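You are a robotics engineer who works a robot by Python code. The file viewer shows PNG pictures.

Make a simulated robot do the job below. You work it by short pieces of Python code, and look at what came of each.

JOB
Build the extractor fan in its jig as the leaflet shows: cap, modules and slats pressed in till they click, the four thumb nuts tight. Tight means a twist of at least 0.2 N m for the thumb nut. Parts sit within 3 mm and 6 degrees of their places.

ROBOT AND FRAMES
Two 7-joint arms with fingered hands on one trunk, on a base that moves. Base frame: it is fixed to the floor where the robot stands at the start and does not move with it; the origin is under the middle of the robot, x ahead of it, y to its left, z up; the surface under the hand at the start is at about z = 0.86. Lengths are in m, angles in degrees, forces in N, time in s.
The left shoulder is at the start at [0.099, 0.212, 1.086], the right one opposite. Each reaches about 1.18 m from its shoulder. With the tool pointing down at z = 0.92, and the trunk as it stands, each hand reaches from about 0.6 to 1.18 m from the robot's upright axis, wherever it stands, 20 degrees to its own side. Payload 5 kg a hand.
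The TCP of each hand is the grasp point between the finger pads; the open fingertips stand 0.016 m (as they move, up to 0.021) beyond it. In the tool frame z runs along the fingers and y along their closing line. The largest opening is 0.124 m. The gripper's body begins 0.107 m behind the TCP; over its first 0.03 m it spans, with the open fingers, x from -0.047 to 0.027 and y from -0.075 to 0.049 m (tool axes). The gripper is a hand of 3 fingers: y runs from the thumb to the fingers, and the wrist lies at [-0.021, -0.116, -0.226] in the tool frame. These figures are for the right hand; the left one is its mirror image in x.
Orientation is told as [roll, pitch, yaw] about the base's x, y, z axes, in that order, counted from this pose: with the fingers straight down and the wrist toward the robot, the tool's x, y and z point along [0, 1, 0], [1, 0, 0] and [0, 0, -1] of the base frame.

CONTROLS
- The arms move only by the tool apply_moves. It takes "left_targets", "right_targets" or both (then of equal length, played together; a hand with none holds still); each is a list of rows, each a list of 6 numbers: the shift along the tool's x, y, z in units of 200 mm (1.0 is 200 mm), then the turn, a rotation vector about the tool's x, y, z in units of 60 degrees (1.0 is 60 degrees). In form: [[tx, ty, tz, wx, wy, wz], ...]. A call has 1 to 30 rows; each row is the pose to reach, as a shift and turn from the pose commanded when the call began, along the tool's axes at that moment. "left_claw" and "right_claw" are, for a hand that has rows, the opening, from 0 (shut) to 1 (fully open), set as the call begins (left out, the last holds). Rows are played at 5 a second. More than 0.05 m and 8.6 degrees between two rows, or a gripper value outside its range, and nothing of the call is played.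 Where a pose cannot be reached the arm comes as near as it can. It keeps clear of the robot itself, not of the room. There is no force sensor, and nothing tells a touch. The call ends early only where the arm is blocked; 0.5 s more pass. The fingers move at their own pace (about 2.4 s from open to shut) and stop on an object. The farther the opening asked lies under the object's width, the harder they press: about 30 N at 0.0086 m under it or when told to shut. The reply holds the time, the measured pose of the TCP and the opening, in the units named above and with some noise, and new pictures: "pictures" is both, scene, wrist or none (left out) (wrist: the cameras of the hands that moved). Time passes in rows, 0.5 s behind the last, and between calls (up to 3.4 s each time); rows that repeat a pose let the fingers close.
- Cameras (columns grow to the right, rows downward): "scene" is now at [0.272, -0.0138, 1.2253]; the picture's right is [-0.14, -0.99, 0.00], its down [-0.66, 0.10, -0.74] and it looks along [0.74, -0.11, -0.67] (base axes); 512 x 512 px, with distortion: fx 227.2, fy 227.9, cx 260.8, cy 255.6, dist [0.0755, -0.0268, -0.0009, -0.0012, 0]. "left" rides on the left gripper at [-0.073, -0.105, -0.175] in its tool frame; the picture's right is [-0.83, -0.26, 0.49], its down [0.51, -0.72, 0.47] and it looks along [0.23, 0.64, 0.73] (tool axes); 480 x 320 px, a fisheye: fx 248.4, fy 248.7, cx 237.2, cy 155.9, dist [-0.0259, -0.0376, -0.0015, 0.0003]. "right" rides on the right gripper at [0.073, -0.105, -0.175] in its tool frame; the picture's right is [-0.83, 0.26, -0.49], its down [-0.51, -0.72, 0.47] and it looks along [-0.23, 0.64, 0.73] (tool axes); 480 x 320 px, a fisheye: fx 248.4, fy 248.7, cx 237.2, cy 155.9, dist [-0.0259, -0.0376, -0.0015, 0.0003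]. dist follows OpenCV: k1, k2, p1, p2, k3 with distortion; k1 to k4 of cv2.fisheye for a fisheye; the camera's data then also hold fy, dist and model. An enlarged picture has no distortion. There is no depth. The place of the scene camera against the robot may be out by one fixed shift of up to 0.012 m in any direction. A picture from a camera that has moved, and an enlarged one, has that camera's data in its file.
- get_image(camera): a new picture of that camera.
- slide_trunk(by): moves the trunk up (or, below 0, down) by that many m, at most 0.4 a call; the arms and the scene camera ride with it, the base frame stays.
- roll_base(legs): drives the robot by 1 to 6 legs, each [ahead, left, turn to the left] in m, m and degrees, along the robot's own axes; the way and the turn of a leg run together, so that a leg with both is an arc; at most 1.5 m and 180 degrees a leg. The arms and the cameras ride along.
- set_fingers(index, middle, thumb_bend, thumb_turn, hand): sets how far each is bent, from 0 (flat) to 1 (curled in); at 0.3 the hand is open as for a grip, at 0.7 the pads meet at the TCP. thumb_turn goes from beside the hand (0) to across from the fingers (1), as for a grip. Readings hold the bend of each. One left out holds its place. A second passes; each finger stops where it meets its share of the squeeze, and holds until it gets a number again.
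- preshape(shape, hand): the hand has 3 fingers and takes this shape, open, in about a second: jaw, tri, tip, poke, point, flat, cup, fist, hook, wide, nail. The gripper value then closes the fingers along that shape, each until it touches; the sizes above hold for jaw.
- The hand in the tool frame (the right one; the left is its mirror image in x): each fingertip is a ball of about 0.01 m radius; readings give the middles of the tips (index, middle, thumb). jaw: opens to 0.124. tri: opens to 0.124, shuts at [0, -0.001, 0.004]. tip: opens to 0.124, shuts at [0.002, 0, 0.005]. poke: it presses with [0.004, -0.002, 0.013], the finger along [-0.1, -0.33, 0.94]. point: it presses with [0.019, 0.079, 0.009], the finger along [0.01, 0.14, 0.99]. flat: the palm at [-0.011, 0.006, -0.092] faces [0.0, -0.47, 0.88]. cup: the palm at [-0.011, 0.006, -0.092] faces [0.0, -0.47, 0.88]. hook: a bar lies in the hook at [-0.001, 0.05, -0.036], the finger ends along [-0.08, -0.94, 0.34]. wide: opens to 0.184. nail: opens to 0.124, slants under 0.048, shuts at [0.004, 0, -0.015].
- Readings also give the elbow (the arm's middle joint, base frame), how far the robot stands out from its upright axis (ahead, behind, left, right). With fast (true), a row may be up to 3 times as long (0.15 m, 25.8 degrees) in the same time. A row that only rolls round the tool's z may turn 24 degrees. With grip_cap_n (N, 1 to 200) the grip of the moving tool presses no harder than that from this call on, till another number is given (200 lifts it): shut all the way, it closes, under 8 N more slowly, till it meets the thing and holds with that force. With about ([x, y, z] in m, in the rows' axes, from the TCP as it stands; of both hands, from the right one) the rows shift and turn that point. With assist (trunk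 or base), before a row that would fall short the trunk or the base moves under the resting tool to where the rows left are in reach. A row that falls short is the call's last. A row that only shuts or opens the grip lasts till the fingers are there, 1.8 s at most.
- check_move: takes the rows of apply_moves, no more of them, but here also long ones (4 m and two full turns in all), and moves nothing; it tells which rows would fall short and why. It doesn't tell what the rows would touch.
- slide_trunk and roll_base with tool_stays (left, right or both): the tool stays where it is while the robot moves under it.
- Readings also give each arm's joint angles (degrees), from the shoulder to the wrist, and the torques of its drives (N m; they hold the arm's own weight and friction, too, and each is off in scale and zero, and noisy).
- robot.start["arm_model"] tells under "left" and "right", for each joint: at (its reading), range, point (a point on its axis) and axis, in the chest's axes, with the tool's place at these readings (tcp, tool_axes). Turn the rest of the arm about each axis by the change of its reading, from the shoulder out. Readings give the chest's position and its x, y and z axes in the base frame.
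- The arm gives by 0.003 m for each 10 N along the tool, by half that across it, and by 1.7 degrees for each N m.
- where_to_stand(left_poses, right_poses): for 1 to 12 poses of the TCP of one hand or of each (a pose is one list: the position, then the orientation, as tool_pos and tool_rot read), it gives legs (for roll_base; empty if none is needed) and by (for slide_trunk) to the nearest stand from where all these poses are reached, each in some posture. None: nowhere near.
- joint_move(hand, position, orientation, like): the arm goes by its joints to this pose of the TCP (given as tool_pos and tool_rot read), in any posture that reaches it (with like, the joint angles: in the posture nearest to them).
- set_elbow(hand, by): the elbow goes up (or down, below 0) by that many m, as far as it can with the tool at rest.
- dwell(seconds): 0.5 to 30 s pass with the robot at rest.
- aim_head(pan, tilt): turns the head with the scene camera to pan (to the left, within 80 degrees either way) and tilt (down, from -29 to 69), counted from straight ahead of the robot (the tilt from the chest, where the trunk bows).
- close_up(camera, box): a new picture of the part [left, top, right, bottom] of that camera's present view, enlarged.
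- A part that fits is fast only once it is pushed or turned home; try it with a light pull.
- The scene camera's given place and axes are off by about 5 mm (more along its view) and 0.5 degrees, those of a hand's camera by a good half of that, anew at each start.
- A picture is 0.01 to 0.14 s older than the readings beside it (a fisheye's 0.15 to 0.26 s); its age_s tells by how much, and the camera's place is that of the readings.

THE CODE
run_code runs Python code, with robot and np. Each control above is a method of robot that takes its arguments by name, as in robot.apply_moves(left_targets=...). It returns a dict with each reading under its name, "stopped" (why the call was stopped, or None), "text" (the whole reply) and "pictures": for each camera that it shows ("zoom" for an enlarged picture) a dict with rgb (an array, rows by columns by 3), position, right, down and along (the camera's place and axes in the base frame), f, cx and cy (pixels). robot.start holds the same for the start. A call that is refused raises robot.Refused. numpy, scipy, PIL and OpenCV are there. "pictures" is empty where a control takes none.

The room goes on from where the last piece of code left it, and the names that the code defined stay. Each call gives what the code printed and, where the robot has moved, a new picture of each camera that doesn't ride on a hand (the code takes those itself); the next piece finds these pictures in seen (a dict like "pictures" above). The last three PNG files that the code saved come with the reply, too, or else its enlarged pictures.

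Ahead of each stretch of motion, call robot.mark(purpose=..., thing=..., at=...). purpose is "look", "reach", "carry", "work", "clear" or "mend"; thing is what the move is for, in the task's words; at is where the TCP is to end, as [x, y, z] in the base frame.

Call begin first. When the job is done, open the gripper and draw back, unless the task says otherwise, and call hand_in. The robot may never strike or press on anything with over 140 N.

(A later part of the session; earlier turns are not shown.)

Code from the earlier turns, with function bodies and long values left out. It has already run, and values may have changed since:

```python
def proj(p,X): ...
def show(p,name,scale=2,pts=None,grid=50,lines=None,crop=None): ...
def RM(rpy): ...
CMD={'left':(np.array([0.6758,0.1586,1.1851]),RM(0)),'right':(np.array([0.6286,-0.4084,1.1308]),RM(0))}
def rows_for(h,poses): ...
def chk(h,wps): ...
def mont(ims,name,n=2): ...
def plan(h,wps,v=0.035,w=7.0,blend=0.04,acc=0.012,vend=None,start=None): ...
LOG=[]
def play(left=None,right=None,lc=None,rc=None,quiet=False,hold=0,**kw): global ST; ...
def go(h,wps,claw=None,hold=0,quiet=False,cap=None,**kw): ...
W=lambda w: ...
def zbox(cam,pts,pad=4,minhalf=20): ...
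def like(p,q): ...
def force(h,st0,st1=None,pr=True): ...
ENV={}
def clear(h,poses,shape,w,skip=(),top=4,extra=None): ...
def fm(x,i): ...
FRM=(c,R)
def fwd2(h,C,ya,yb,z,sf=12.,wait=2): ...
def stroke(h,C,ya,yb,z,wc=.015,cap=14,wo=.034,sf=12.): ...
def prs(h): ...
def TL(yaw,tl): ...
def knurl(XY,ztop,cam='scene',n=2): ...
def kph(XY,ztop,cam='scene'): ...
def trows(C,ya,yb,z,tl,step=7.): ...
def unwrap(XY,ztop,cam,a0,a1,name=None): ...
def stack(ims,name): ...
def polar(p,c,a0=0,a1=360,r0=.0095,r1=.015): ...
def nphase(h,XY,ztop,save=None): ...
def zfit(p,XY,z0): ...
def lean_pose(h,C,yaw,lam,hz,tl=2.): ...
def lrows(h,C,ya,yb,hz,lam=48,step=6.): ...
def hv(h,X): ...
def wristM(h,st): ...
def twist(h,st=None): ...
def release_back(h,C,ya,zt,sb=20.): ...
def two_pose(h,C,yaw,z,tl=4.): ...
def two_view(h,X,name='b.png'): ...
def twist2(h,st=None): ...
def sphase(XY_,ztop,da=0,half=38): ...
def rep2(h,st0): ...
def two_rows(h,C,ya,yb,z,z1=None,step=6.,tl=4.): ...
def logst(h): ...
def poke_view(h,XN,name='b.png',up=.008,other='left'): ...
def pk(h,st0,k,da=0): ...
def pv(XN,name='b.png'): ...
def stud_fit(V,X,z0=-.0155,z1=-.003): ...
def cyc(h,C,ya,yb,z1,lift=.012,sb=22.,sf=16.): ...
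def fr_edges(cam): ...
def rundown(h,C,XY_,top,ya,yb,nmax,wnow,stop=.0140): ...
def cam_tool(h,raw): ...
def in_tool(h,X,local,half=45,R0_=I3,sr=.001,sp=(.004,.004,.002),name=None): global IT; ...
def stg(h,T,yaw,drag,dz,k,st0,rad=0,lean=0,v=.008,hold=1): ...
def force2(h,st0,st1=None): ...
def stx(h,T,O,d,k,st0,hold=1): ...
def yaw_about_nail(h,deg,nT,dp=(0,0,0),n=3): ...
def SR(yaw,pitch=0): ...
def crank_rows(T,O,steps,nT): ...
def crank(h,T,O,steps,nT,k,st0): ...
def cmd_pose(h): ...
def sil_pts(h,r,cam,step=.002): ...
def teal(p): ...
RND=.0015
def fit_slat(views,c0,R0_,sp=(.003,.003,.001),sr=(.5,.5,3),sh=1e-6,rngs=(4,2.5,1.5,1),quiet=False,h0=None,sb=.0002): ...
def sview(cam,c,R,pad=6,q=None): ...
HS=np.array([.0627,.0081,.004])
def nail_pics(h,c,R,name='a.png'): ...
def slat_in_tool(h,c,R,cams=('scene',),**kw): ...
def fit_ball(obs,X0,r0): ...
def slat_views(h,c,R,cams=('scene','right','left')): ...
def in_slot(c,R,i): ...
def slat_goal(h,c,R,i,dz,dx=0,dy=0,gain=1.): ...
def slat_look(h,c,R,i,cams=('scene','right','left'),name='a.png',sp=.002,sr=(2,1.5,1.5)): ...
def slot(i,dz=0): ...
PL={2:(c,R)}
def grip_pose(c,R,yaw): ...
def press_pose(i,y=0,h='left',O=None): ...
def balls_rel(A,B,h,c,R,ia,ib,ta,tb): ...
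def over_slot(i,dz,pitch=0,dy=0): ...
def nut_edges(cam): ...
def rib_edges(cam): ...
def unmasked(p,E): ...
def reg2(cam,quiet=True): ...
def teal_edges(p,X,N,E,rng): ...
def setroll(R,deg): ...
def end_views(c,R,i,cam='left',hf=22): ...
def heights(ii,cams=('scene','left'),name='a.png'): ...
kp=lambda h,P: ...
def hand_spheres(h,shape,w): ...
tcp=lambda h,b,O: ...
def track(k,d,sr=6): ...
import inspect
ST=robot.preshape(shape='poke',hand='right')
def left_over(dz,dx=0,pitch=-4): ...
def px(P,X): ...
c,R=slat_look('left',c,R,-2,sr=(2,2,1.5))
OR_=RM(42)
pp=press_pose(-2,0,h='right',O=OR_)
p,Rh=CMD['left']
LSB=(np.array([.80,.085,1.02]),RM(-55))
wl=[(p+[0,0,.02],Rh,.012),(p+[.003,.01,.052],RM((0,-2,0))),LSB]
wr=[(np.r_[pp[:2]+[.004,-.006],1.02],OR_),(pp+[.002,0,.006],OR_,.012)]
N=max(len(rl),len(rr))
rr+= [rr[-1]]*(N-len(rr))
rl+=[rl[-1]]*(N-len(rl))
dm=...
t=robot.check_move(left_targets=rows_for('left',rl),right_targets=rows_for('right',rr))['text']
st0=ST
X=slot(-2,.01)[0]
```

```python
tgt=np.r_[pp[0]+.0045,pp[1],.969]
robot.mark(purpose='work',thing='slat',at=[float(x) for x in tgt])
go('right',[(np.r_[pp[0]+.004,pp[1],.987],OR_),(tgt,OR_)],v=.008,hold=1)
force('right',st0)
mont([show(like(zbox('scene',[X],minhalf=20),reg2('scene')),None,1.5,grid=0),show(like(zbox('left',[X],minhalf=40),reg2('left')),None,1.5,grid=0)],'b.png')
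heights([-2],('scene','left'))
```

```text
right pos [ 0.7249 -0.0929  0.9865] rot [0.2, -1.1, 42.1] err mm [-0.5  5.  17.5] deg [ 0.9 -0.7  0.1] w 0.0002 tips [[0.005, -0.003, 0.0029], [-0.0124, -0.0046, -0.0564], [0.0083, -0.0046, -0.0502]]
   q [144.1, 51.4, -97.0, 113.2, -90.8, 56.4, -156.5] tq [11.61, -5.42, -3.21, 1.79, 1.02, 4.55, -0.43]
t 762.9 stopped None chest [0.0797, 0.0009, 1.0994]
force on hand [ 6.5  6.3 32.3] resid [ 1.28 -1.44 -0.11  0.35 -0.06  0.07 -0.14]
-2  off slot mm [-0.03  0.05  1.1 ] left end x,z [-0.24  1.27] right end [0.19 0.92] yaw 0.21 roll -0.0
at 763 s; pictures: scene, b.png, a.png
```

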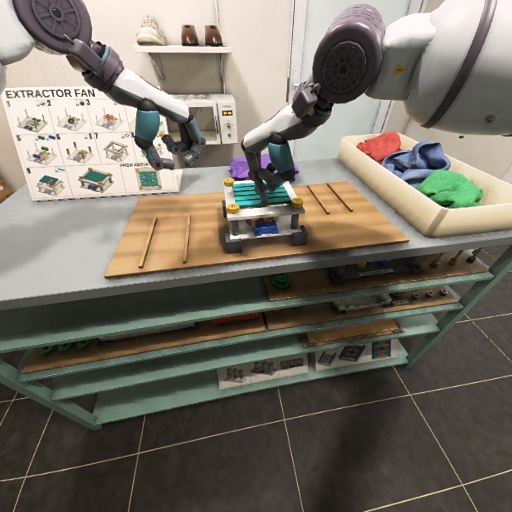

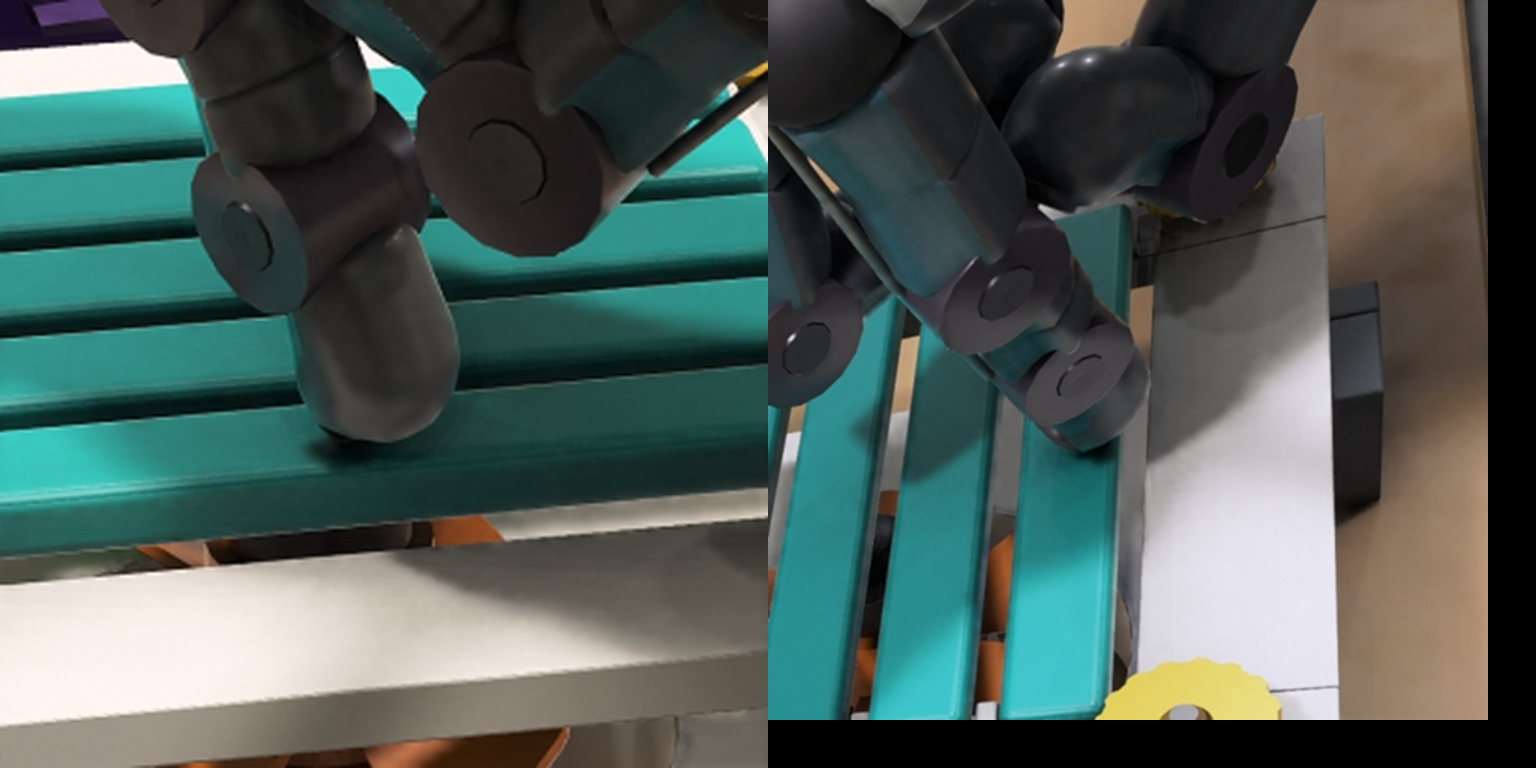

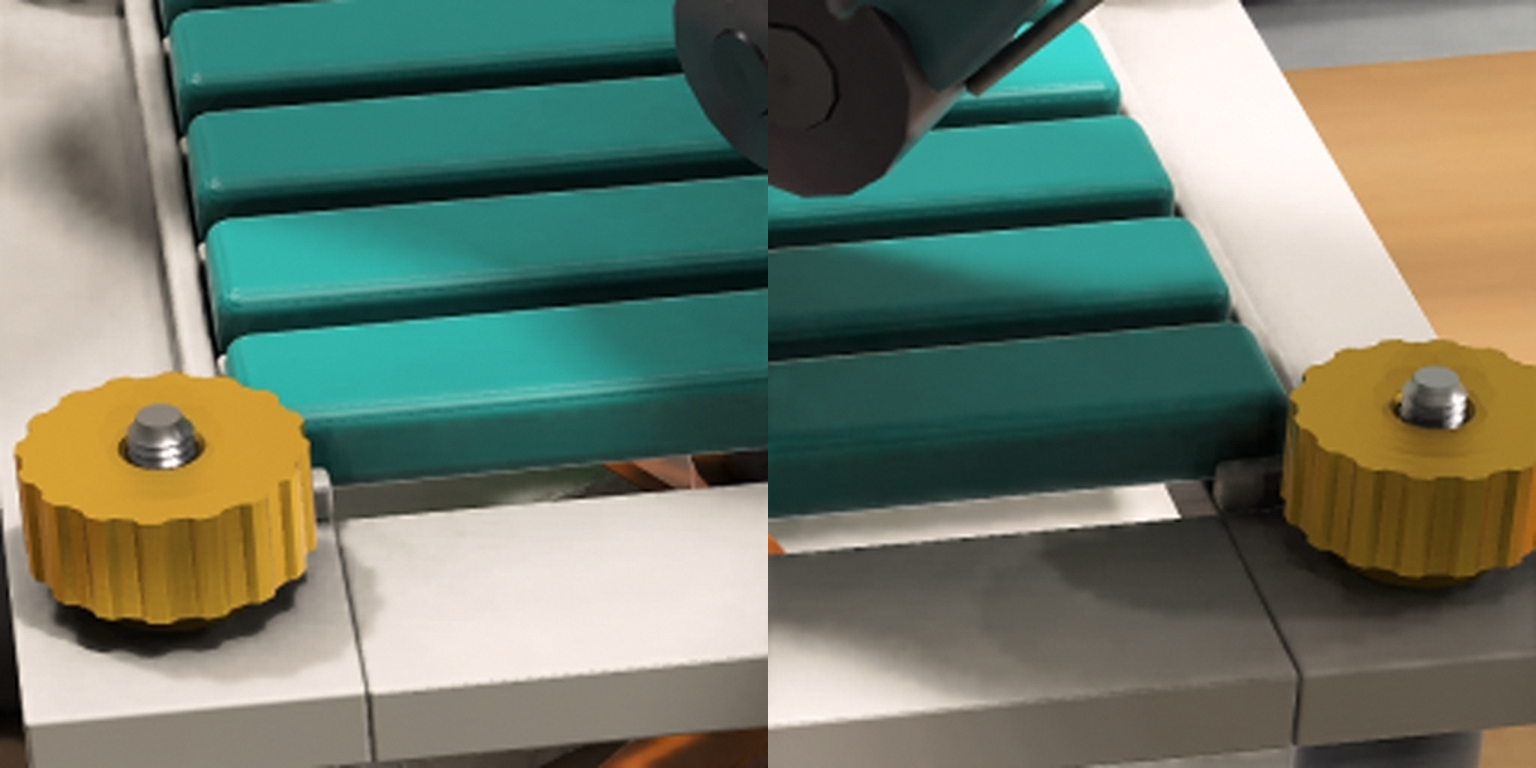

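```python
p,Rh=CMD['right']
RSB=(np.array([.84,-.25,1.03]),RM((15,0,24)))
wr=[(np.r_[p[:2]-[.002,0],1.0],Rh,.02),(np.r_[p[0]+.005,p[1]-.015,1.035],RM((2,0,39))),RSB]
rr=plan('right',wr)
t=robot.check_move(right_targets=rows_for('right',rr))['text']; print(t[:100]); assert t.startswith('every')
robot.mark(purpose='clear',thing='slat',at=[float(x) for x in RSB[0]])
play(right=rr,hold=1)
for k in range(2): heights([-2,-1,0,1,2],('scene','left','right'))
ims=[]
for cam,s in(('left',1),('right',-1)):
    q=reg2(cam,False); Xs=[slot(i)[0]+FRM[1]@np.array([0,.058*s,.002]) for i in(-2.6,2.6)]
    ims.append(show(like(zbox(cam,Xs,pad=5),q),None,1.6,grid=0))
mont(ims,'b.png')
```

```text
every row is in reach
right fingertips at the last pose, as now bent (base frame): [[0.835, -0.245, 
right pos [ 0.8399 -0.2493  1.028 ] rot [14.9, 0.2, 24.3] err mm [-0.1  0.7 -2. ] deg [-0.2  0.1  0.3] w 0.0002 tips [[0.004, 0.002, 0.0038], [-0.0124, -0.0046, -0.0564], [0.0083, -0.0046, -0.0502]]
   q [141.4, 55.8, -92.9, 89.6, -75.2, 60.8, -165.9] tq [35.7, -5.9, 17.35, -2.35, 0.43, -1.16, 0.24]
t 765.4 stopped None chest [0.0832, 0.0009, 1.0971]
-2  off slot mm [-0.15  0.75  1.56] left end x,z [-0.26  1.67] right end [-0.04  1.46] yaw 0.11 roll -0.0
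-1  off slot mm [-0.17  0.51  1.68] left end x,z [-0.05  2.08] right end [-0.29  1.29] yaw -0.12 roll 0.1
0  off slot mm [-0.04  0.17  1.18] left end x,z [0.06 1.48] right end [-0.14  0.87] yaw -0.10 roll 0.1
1  off slot mm [0.27 0.02 0.31] left end x,z [ 0.58 -0.  ] right end [-0.04  0.63] yaw -0.30 roll 0.0
2  off slot mm [ 0.3  -0.32  0.7 ] left end x,z [-0.15  0.82] right end [0.74 0.58] yaw 0.43 roll -0.2
-2  off slot mm [-0.12  0.75  1.59] left end x,z [-0.25  1.76] right end [0.01 1.43] yaw 0.13 roll -0.1
-1  off slot mm [-0.18  0.55  1.76] left end x,z [-0.1   2.26] right end [-0.26  1.26] yaw -0.08 roll 0.1
0  off slot mm [0.01 0.12 1.14] left end x,z [0.11 1.41] right end [-0.08  0.87] yaw -0.09 roll 0.0
1  off slot mm [ 0.31 -0.04  0.22] left end x,z [ 0.64 -0.08] right end [-0.02  0.52] yaw -0.32 roll 0.0
2  off slot mm [ 0.34 -0.21  0.63] left end x,z [-0.07  0.67] right end [0.74 0.6 ] yaw 0.39 roll -0.3
reg left [ 0.1 -0.8 -1.6] [-0.14  0.11  0.5 ] 219 169
reg right [-2.1 -2.4 -0.7] [-0.02  0.04  0.9 ] 141 138
at 765 s; pictures: scene, a.png, b.png
```

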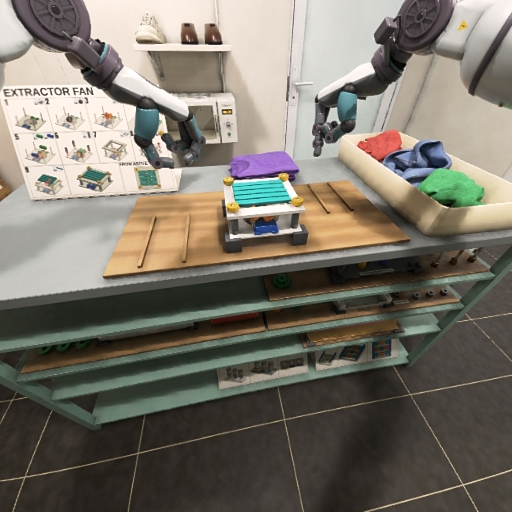

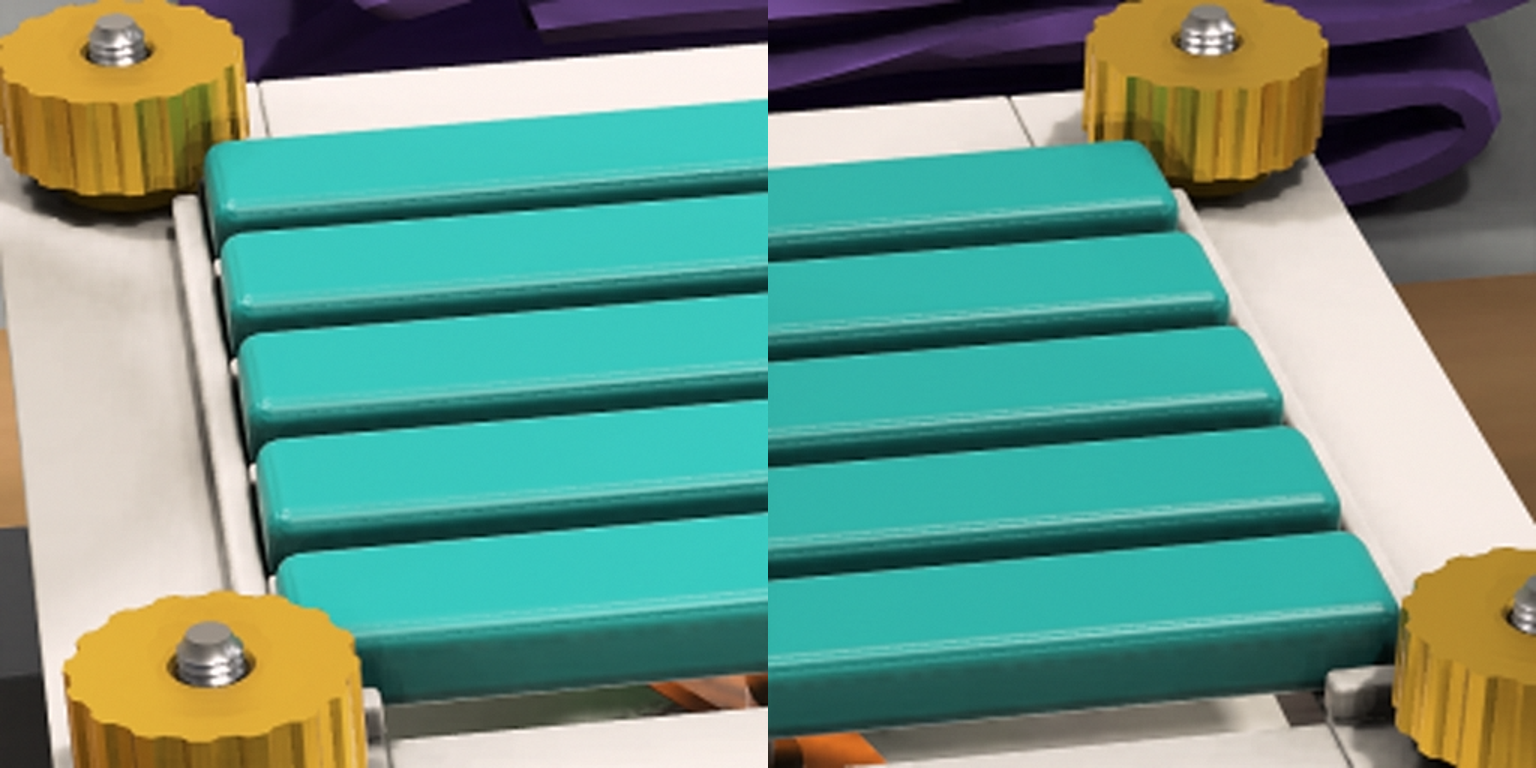

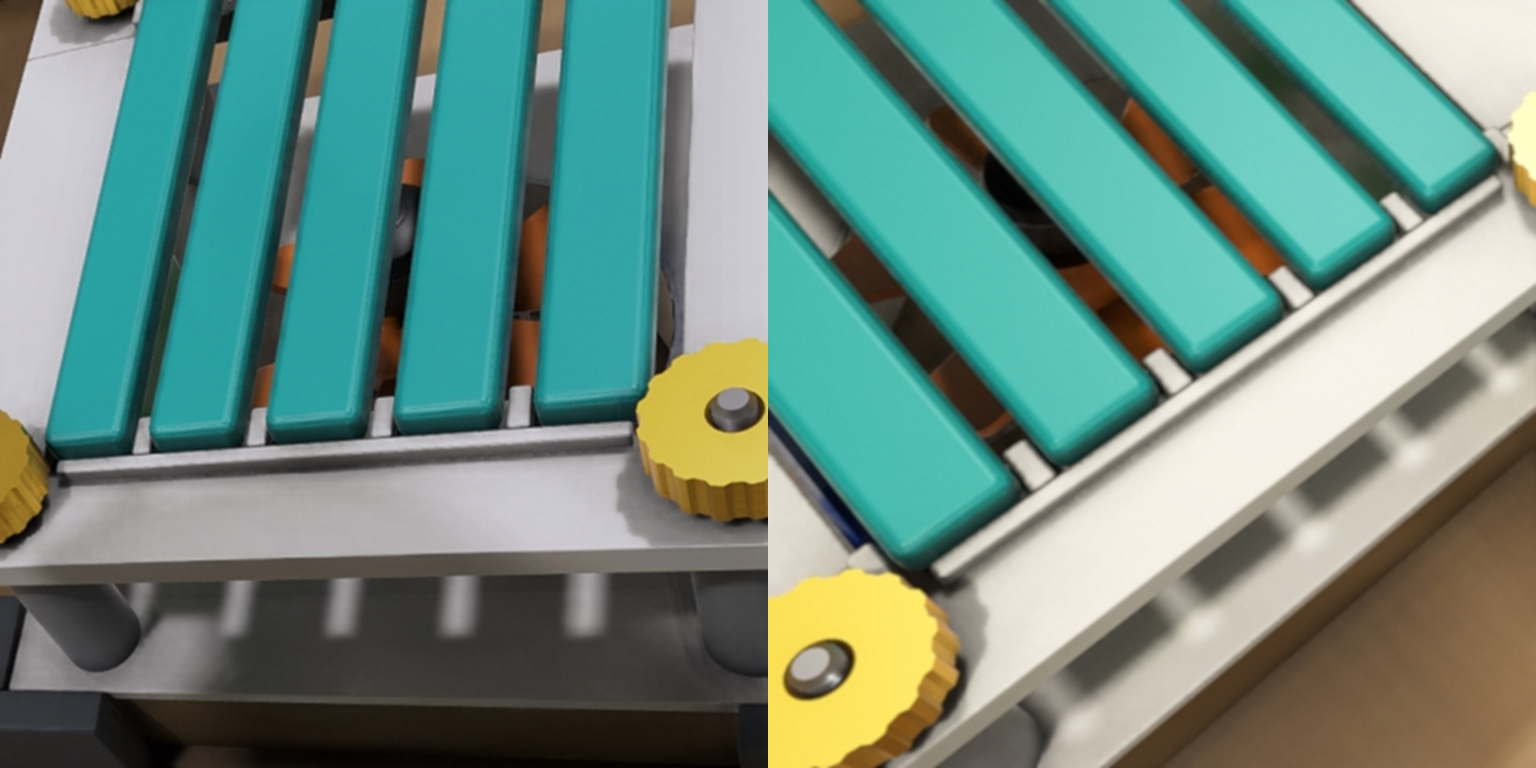

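```python
from scipy.ndimage import map_coordinates,gaussian_filter1d
q=reg2('scene',False)
res={}
for y in(.048,.0,-.048):
    out=[]
    for i in(-2,-1,0,1,2):
        Xc=slot(i)[0]+FRM[1]@np.array([.0075,y,.0045])
        zs=[]
        pz=like(zbox('scene',[Xc],minhalf=12),q); im=pz['rgb'].astype(float)
        dz=np.linspace(-.003,.003,121)
        prof=[]
        for d in dz:
            P=np.array([slot(i)[0]+FRM[1]@np.array([.0081-RND+RND*.45,y+t,.004-RND+RND*.89+.001+d]) for t in np.linspace(-.008,.008,41)])
            u=proj(pz,P); prof.append([map_coordinates(im[...,k],[u[:,1],u[:,0]],order=1).mean() for k in range(3)])
        prof=np.array(prof); g=np.abs(np.gradient(gaussian_filter1d(prof[:,1] if i<2 else prof[:,0],2)))
        out.append(1+dz[g.argmax()]*1000)
    print('y',y,np.round(out,2))
heights([-2,-1,0,1,2],('scene','left'))
```

```text
reg scene [-1.1 -0.8  1.1] [-0.08  0.05  0.47] 212 139
y 0.048 [1.05 1.2  1.2  1.25 0.95]
y 0.0 [1.1  1.1  1.1  1.15 1.05]
y -0.048 [1.1  1.   1.   1.   1.15]
-2  off slot mm [0.   0.07 1.16] left end x,z [-0.15  1.41] right end [0.16 0.9 ] yaw 0.15 roll 0.1
-1  off slot mm [ 0.01 -0.1   0.91] left end x,z [0.09 1.26] right end [-0.06  0.56] yaw -0.07 roll 0.0
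0  off slot mm [-0.01  0.01  1.18] left end x,z [-0.04  1.66] right end [0.01 0.69] yaw 0.02 roll 0.0
1  off slot mm [ 0.03 -0.14  0.8 ] left end x,z [0.04 1.22] right end [0.02 0.37] yaw -0.01 roll 0.0
2  off slot mm [-0.04  0.05  1.12] left end x,z [-0.58  1.37] right end [0.51 0.88] yaw 0.53 roll -0.1
at 765 s; pictures: a.png
```

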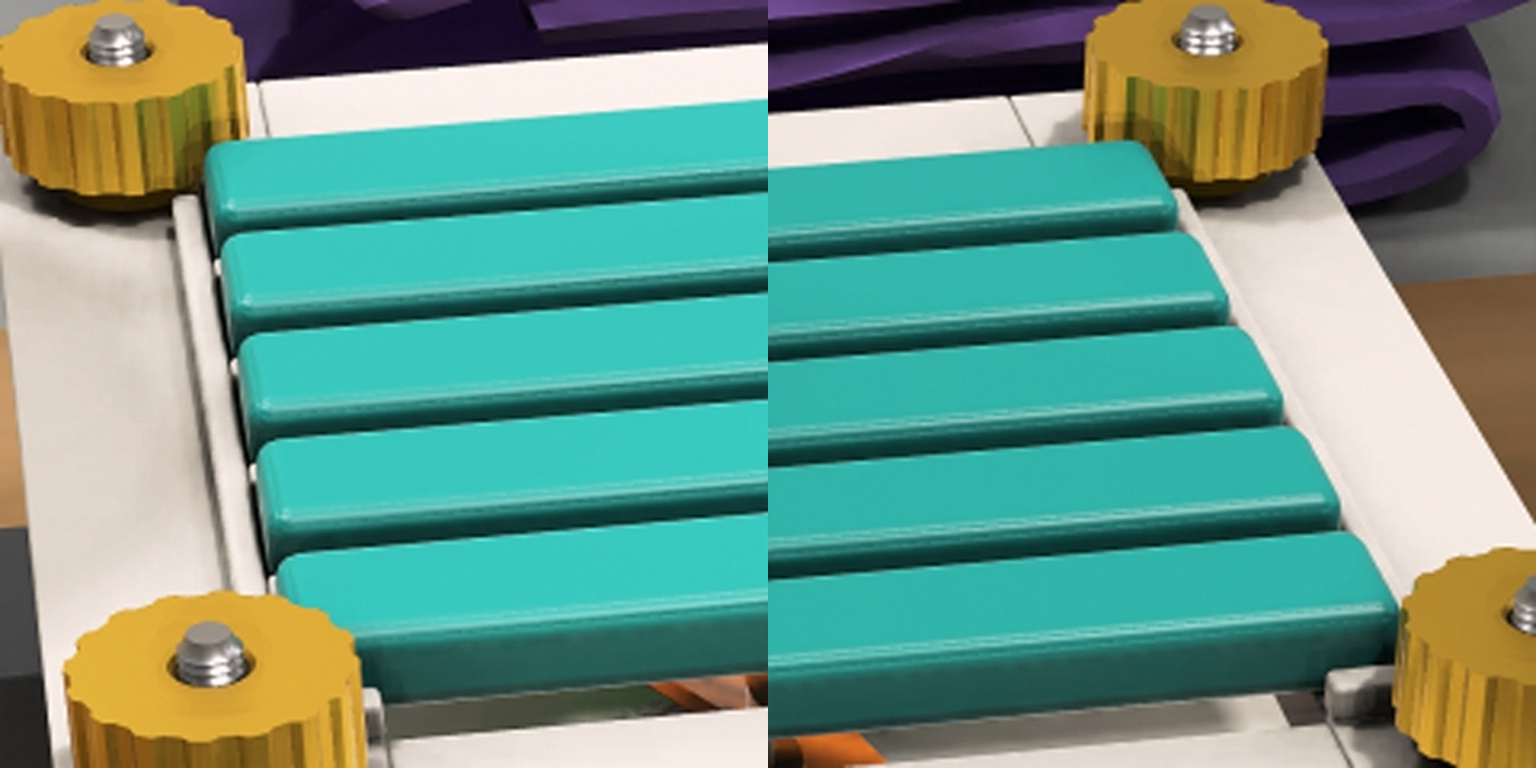

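```python
seen_=set()
for cm,r in LOG:
    for h in('left','right'):
        t=r.get(h+'_fingertips')
        if t is None: continue
        t=np.array(t)
        if t[0,1]>.04 and t[2,1]<-.04:
            k=(h,round(t[0,1],3),round(t[1,1],2))
            if k in seen_: continue
            seen_.add(k); print(h,[ (kk,v) for kk,v in r.items() if kk.startswith(h) and ('open' in kk or 'claw' in kk or 'grip' in kk)],t.tolist())
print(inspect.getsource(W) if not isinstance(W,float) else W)
```

```text
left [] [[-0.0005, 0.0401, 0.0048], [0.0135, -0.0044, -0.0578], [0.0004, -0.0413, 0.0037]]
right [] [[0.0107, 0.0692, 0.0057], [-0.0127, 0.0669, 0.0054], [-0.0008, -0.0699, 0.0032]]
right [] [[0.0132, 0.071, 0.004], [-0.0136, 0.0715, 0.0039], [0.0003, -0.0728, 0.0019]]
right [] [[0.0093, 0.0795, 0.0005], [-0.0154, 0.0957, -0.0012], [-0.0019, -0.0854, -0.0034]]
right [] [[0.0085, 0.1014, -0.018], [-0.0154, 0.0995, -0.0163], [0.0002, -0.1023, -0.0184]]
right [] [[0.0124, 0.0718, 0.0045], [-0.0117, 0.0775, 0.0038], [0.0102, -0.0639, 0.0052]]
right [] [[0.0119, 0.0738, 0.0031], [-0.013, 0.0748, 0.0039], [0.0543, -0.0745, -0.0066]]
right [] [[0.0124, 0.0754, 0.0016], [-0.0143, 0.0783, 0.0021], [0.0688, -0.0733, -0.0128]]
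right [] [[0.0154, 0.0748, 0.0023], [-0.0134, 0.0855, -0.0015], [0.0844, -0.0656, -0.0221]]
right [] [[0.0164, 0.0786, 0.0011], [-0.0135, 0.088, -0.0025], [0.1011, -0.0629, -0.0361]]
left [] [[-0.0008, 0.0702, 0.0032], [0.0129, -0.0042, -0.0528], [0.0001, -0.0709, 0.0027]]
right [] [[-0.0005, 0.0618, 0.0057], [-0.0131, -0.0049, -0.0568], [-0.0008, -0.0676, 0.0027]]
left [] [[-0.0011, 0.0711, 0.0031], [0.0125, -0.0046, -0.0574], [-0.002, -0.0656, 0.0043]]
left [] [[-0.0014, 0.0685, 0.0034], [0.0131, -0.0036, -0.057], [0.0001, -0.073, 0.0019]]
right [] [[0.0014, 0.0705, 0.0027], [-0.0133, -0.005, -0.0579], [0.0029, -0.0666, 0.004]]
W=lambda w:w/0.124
at 765 s; pictures: none, as the robot has not moved
```

```python
OG=RM(1.3); cg=FRM[0][:2]+[.0025,.0005]; print(FRM[0])
wl=[(np.r_[cg+[0,.004],1.035],OG),(np.r_[cg,.987],OG,.012)]
rl=plan('left',wl,v=.03,w=7,blend=.025)
print(len(rl),[round(float(r_[0][2]),3) for r_ in rl])
dm=min(min(np.linalg.norm(a-b) for a in kp('right',CMD['right'])+[CMD['right'][0]] for b in kp('left',l_)+[l_[0]]) for l_ in rl); print(dm)
t=robot.check_move(left_targets=rows_for('left',rl))['text']; print(t[:100])
print(clear('left',rl,'tip',.114,top=6))
```

```text
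[ 0.7672 -0.0905  0.9645]
14 [1.021, 1.022, 1.024, 1.025, 1.027, 1.029, 1.031, 1.032, 1.032, 1.028, 1.018, 1.007, 0.996, 0.987]
0.13049599907450773
every row is in reach
left fingertips at the last pose, as now bent (base frame): [[0.79, -0.095, 1.
slat-2 4.6 (row 13, [-0.    -0.068  0.004]); frameF 5.5 (row 13, [-0.    -0.07   0.011]); frameB 6.0 (row 13, [-0.002  0.07   0.011]); slat2 10.4 (row 13, [-0.002  0.068  0.005]); slat-1 25.1 (row 13, [-0.    -0.068  0.004]); nutBL 29.5 (row 2, [-0.002  0.07   0.011])
at 765 s; pictures: scene
```

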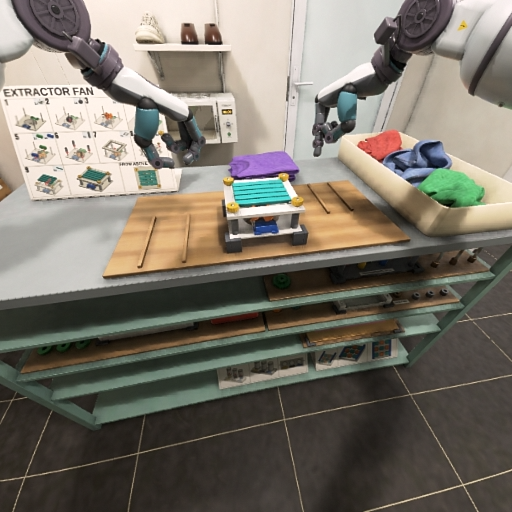

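```python
robot.mark(purpose='reach',thing='slats',at=[float(cg[0]),float(cg[1]),.98])
play(left=rl,lc=W(.114),hold=1,grip_cap_n=200)
st0=ST
ims=[]
q=reg2('right',False)
for s in(-1,1):
    ims.append(show(like(zbox('right',[FRM[0]+FRM[1]@np.array([.06*s,0,.012])],minhalf=26),q),None,1.5,grid=0))
mont(ims,'a.png')
```

```text
left pos [ 0.7694 -0.0904  0.9904] rot [-0.2, -0.1, 1.8] err mm [-0.3 -0.4  3.4] deg [-0.2 -0.1  0.5] w 0.1138 tips [[-0.0004, 0.0637, 0.0051], [0.0131, -0.0046, -0.057], [0.0006, -0.0671, 0.0033]]
   q [148.0, 21.1, -100.7, 101.9, 72.5, -78.3, 85.6] tq [38.69, 2.69, 14.03, -4.97, -1.03, 0.11, 0.62]
t 768.8 stopped None chest [0.0819, 0.0005, 1.0996]
reg right [-0.7 -1.8 -1.7] [-0.    0.09  0.52] 96 101
at 769 s; pictures: scene, a.png
```

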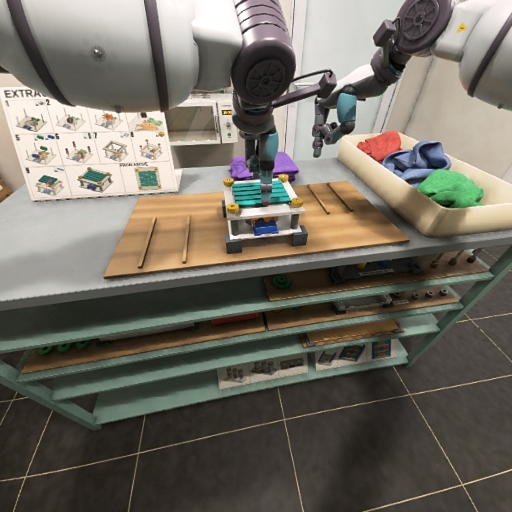

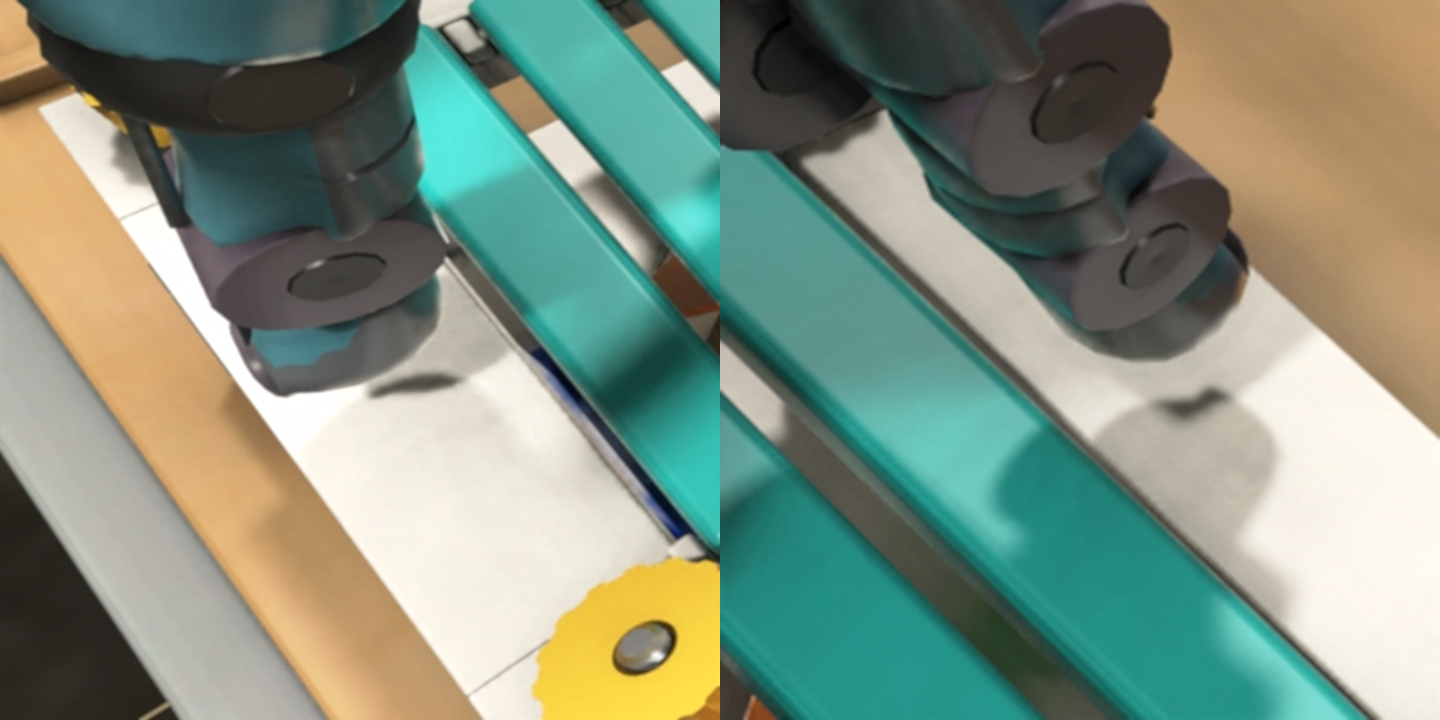

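```python
p,Rh=CMD['left']
g=np.r_[p[0]+.0015,p[1],.9778]
go('left',[(g,Rh)],v=.005,hold=1)
force('left',st0)
def tops(ys=(.048,-.048),ii=(-2,-1,0,1,2)):
    q=reg2('scene',False)
    for y in ys:
        out=[]
        for i in ii:
            Xc=slot(i)[0]+FRM[1]@np.array([.0075,y,.0045])
            pz=like(zbox('scene',[Xc],minhalf=12),q); im=pz['rgb'].astype(float); dz=np.linspace(-.003,.003,121); prof=[]
            for d in dz:
                P=np.array([slot(i)[0]+FRM[1]@np.array([.0081-RND+RND*.45,y+t,.004-RND+RND*.89+.001+d]) for t in np.linspace(-.008,.008,41)])
                u=proj(pz,P); prof.append([map_coordinates(im[...,k],[u[:,1],u[:,0]],order=1).mean() for k in range(3)])
            prof=np.array(prof); gg=np.abs(np.gradient(gaussian_filter1d(prof[:,1] if i<2 else prof[:,0],2))); out.append(1+dz[gg.argmax()]*1000)
        print('y',y,np.round(out,2))
def pinch_views(name='a.png'):
    q=reg2('right',False)
    mont([show(like(zbox('right',[FRM[0]+FRM[1]@np.array([.06*s,0,.012])],minhalf=26),q),None,1.5,grid=0) for s in(-1,1)],name)
pinch_views(); tops()
```

```text
left pos [ 0.7712 -0.0897  0.9813] rot [-0.2, 0.0, 1.8] err mm [0.  0.3 3.5] deg [-0.2 -0.   0.5] w 0.1138 tips [[-0.0004, 0.0637, 0.0051], [0.0131, -0.0046, -0.057], [0.0006, -0.0671, 0.0033]]
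   q [147.3, 21.1, -101.0, 101.9, 71.7, -78.0, 85.8] tq [40.3, 2.9, 13.78, -4.71, -1.14, 0.07, 0.7]
t 769.5 stopped None chest [0.0822, 0.0005, 1.0995]
force on hand [-0.1 -0.2 -0.7] resid [ 1.13 -0.02 -0.53  0.45 -0.01 -0.    0.08]
reg right [-1.  -1.8 -1.2] [-0.01  0.06  0.56] 87 93
reg scene [-0.9 -0.7  1.2] [-0.1   0.04  0.47] 202 125
y 0.048 [1.1  1.25 1.25 1.3  0.95]
y -0.048 [1.15 1.05 1.1  1.05 1.2 ]
at 770 s; pictures: scene, a.png
```

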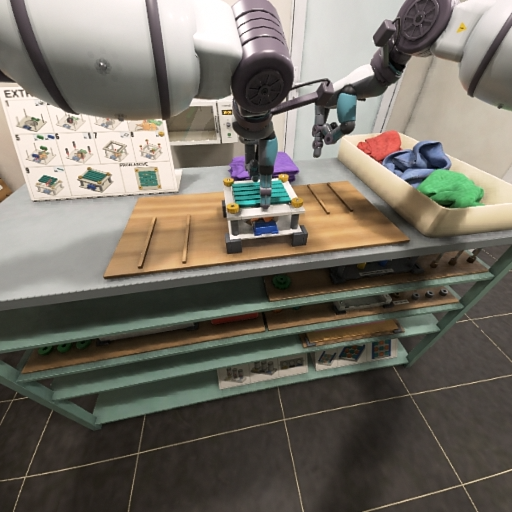

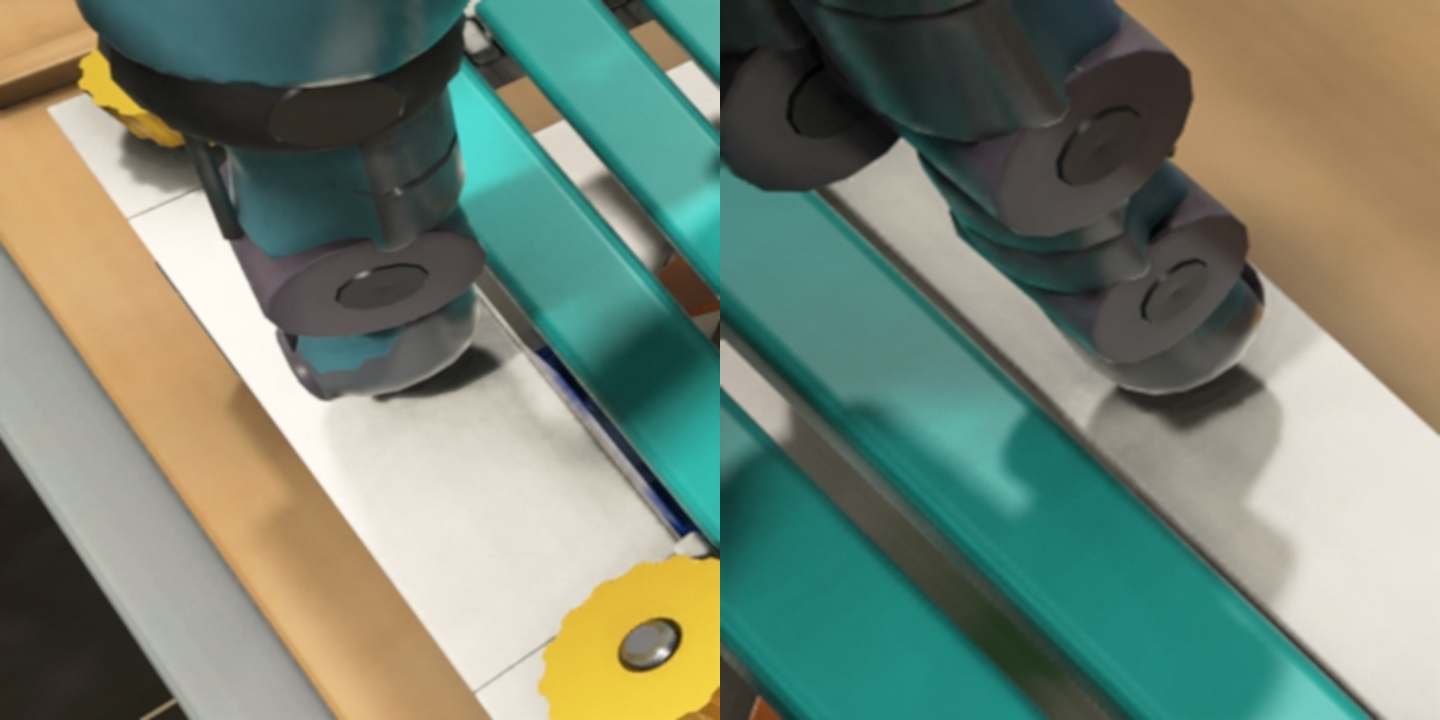

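```python
p,Rh=CMD['left']
robot.mark(purpose='work',thing='slats',at=[float(p[0]),float(p[1]),float(p[2]+.003)])
go('left',[(p+[0,0,-.001],Rh)],claw=W(.090),cap=3,v=.003,hold=5)
force('left',st0); st1=ST
pinch_views(); tops()
```

```text
left pos [ 0.7692 -0.0895  0.9806] rot [-0.2, 0.0, 1.8] err mm [-2.   0.5  3.8] deg [-0.2 -0.   0.5] w 0.102 tips [[-0.0001, 0.0587, 0.0042], [0.0125, -0.0038, -0.0637], [0.0, -0.0624, 0.0028]]
   q [147.2, 21.1, -100.9, 102.0, 71.7, -78.0, 85.9] tq [39.8, 4.0, 13.69, -5.27, -1.48, 0.06, 0.73]
t 775.7 stopped None chest [0.0819, 0.0005, 1.0996]
force on hand [-1.7 -0.4 -0.5] resid [ 0.62  0.53 -0.33  0.65 -0.01  0.02  0.09]
reg right [-1.  -1.8 -1.2] [-0.02  0.04  0.57] 87 90
reg scene [-1.  -0.8  1.1] [-0.09  0.05  0.47] 203 130
y 0.048 [1.1  1.2  1.2  1.25 0.9 ]
y -0.048 [1.1 1.  1.  1.  1.1]
at 789 s; pictures: scene, a.png
```

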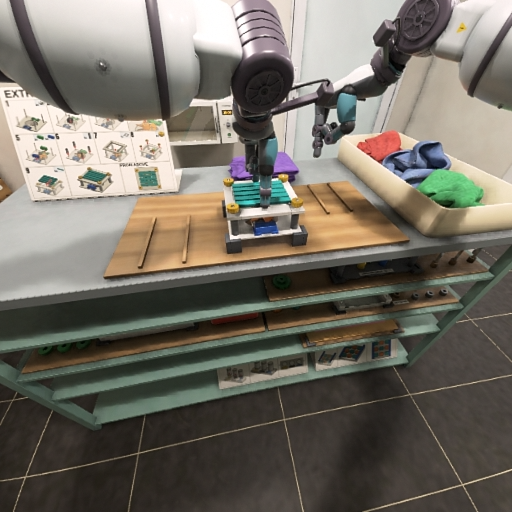

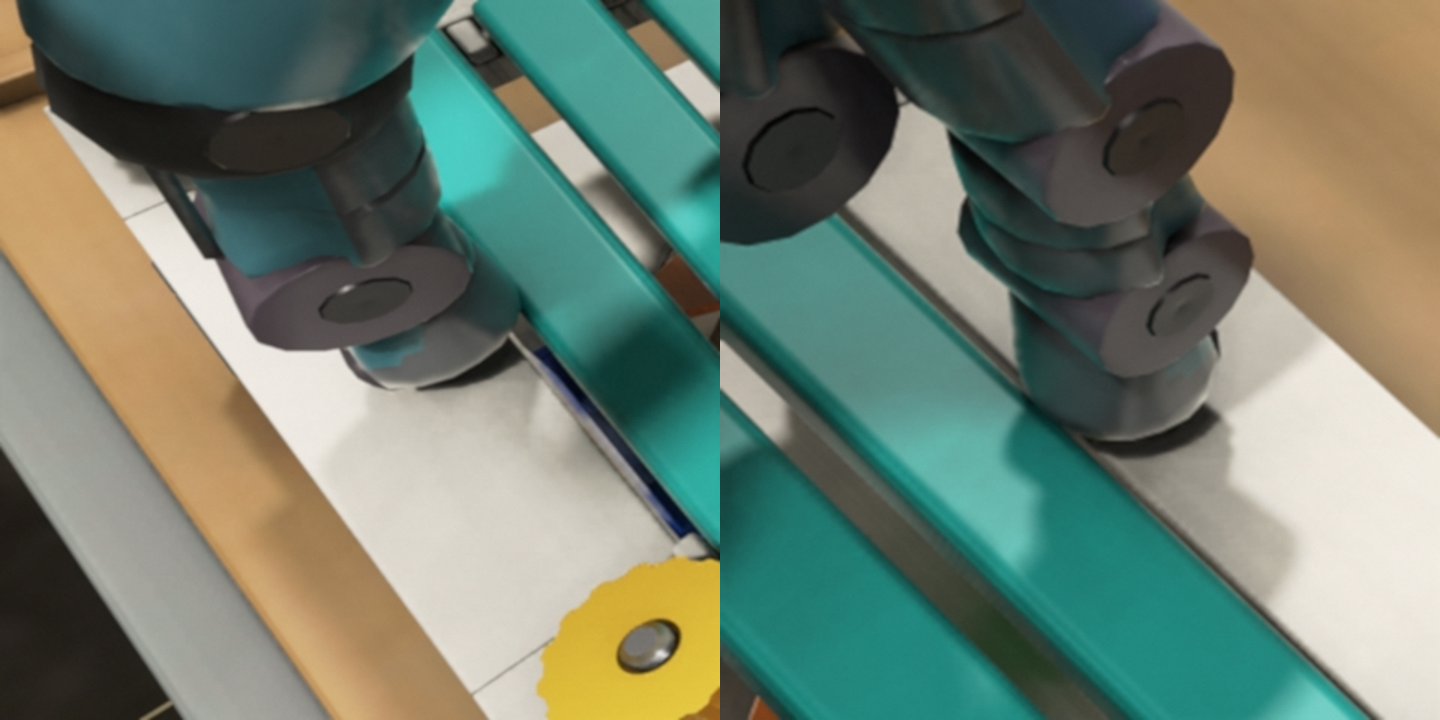

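```python
p,Rh=CMD['left']
go('left',[(p+[0,0,.004],Rh)],v=.002,hold=1)
force('left',st1)
pinch_views(); tops()
```

```text
left pos [ 0.7706 -0.0905  0.9828] rot [-0.2, 0.0, 1.8] err mm [-0.6 -0.5  2. ] deg [-0.2 -0.   0.5] w 0.1016 tips [[0.0001, 0.0576, 0.0048], [0.0125, -0.0038, -0.0637], [-0.0007, -0.0609, 0.0041]]
   q [147.4, 21.1, -100.8, 102.0, 71.8, -78.1, 85.8] tq [39.14, 3.4, 13.7, -4.95, -1.13, 0.02, 0.66]
t 792.3 stopped None chest [0.082, 0.0005, 1.0996]
force on hand [ 1.3 -0.   0.4] resid [-0.25 -0.2   0.14 -0.37  0.02 -0.01 -0.04]
reg right [-1.1 -1.7 -1.4] [-0.02  0.04  0.57] 90 95
reg scene [-0.9 -0.8  1.1] [-0.09  0.05  0.47] 204 132
y 0.048 [1.05 1.2  1.2  1.25 0.9 ]
y -0.048 [1.1  1.05 1.05 1.   1.1 ]
at 805 s; pictures: scene, a.png
```

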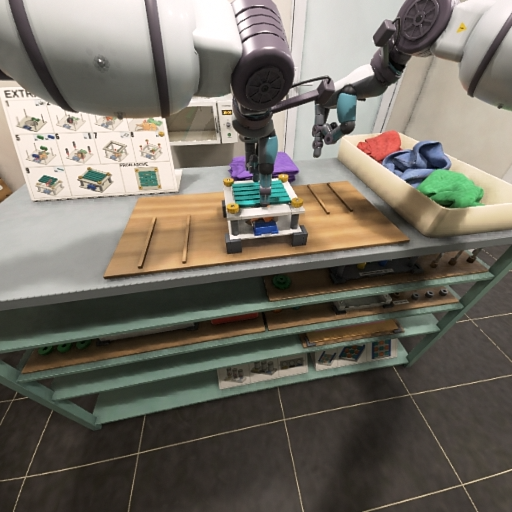

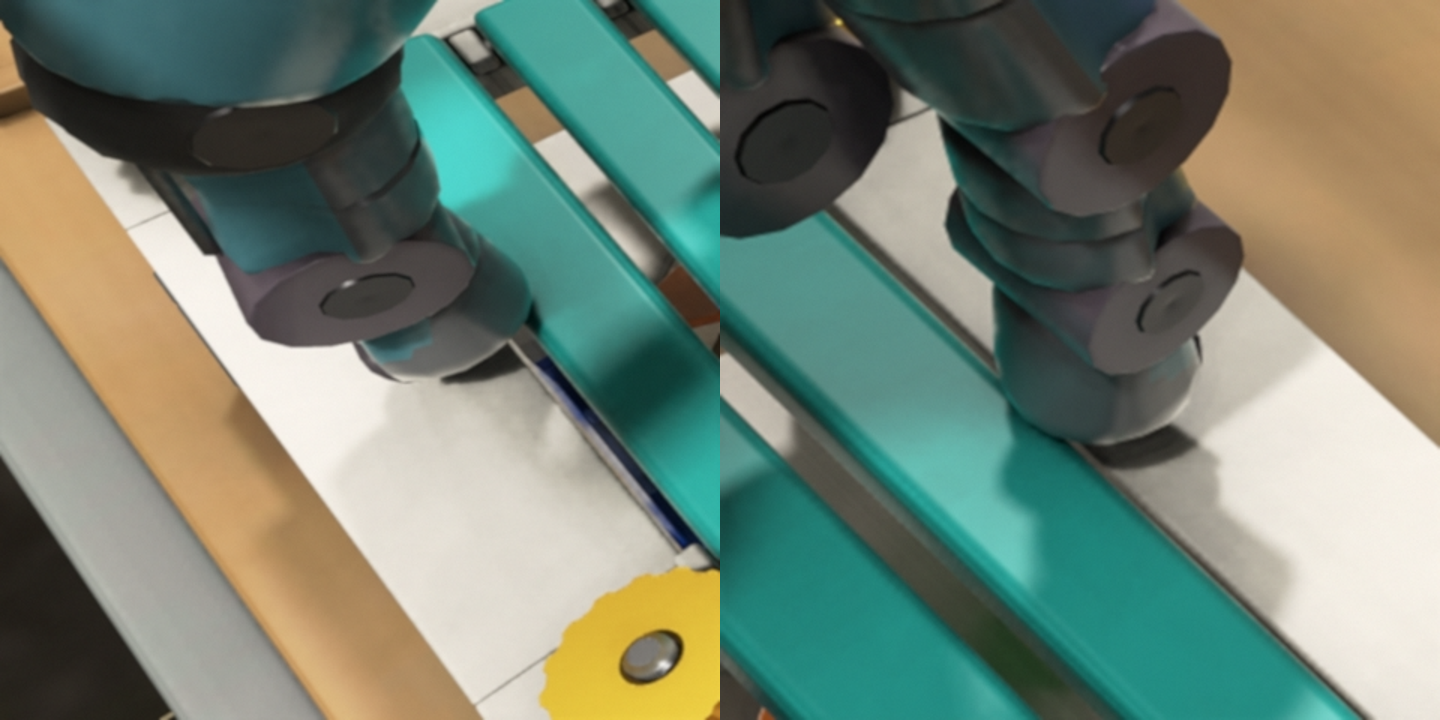

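```python
p,Rh=CMD['left']
LF=(np.array([.74,.15,1.06]),RM(-40))
wl=[(p+[0,0,.02],Rh,.008),(p+[0,.01,.06],Rh),LF]
rl=[(p,Rh)]+plan('left',wl)
RF=(np.array([.76,-.30,1.06]),RM((8,0,15)))
rr=[CMD['right']]*4+plan('right',[RF],v=.02)
N=max(len(rl),len(rr)); rr+= [rr[-1]]*(N-len(rr)); rl+=[rl[-1]]*(N-len(rl))
dm=[round(float(min(np.linalg.norm(a-b) for a in kp('right',r_)+[r_[0]] for b in kp('left',l_)+[l_[0]])),3) for r_,l_ in zip(rr,rl)]; print(N,dm)
t=robot.check_move(left_targets=rows_for('left',rl),right_targets=rows_for('right',rr))['text']; print(t[:200])
print(clear('left',rl[3:],'tip',.124)); print(clear('right',rr,'jaw',.124))
```

```text
14 [0.139, 0.136, 0.133, 0.132, 0.127, 0.138, 0.18, 0.224, 0.27, 0.316, 0.361, 0.403, 0.431, 0.444]
every row is in reach
left fingertips at the last pose, as now bent (base frame): [[0.783, 0.113, 1.057], [0.744, 0.162, 1.125], [0.693, 0.187, 1.058]]
right fingertips at the last pose, as now bent (
slat-2 19.1 (row 0, [-0.    -0.072  0.004]); frameF 22.0 (row 0, [-0.    -0.076  0.011]); frameB 22.5 (row 0, [-0.002  0.076  0.011]); slat2 25.6 (row 0, [-0.002  0.072  0.005])
frameB 78.7 (row 0, [0.008 0.074 0.007]); nutBR 79.4 (row 0, [0.008 0.072 0.005]); studBR 85.9 (row 4, [0.008 0.072 0.005]); spBR 95.9 (row 0, [0.008 0.072 0.005])
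at 807 s; pictures: scene
```

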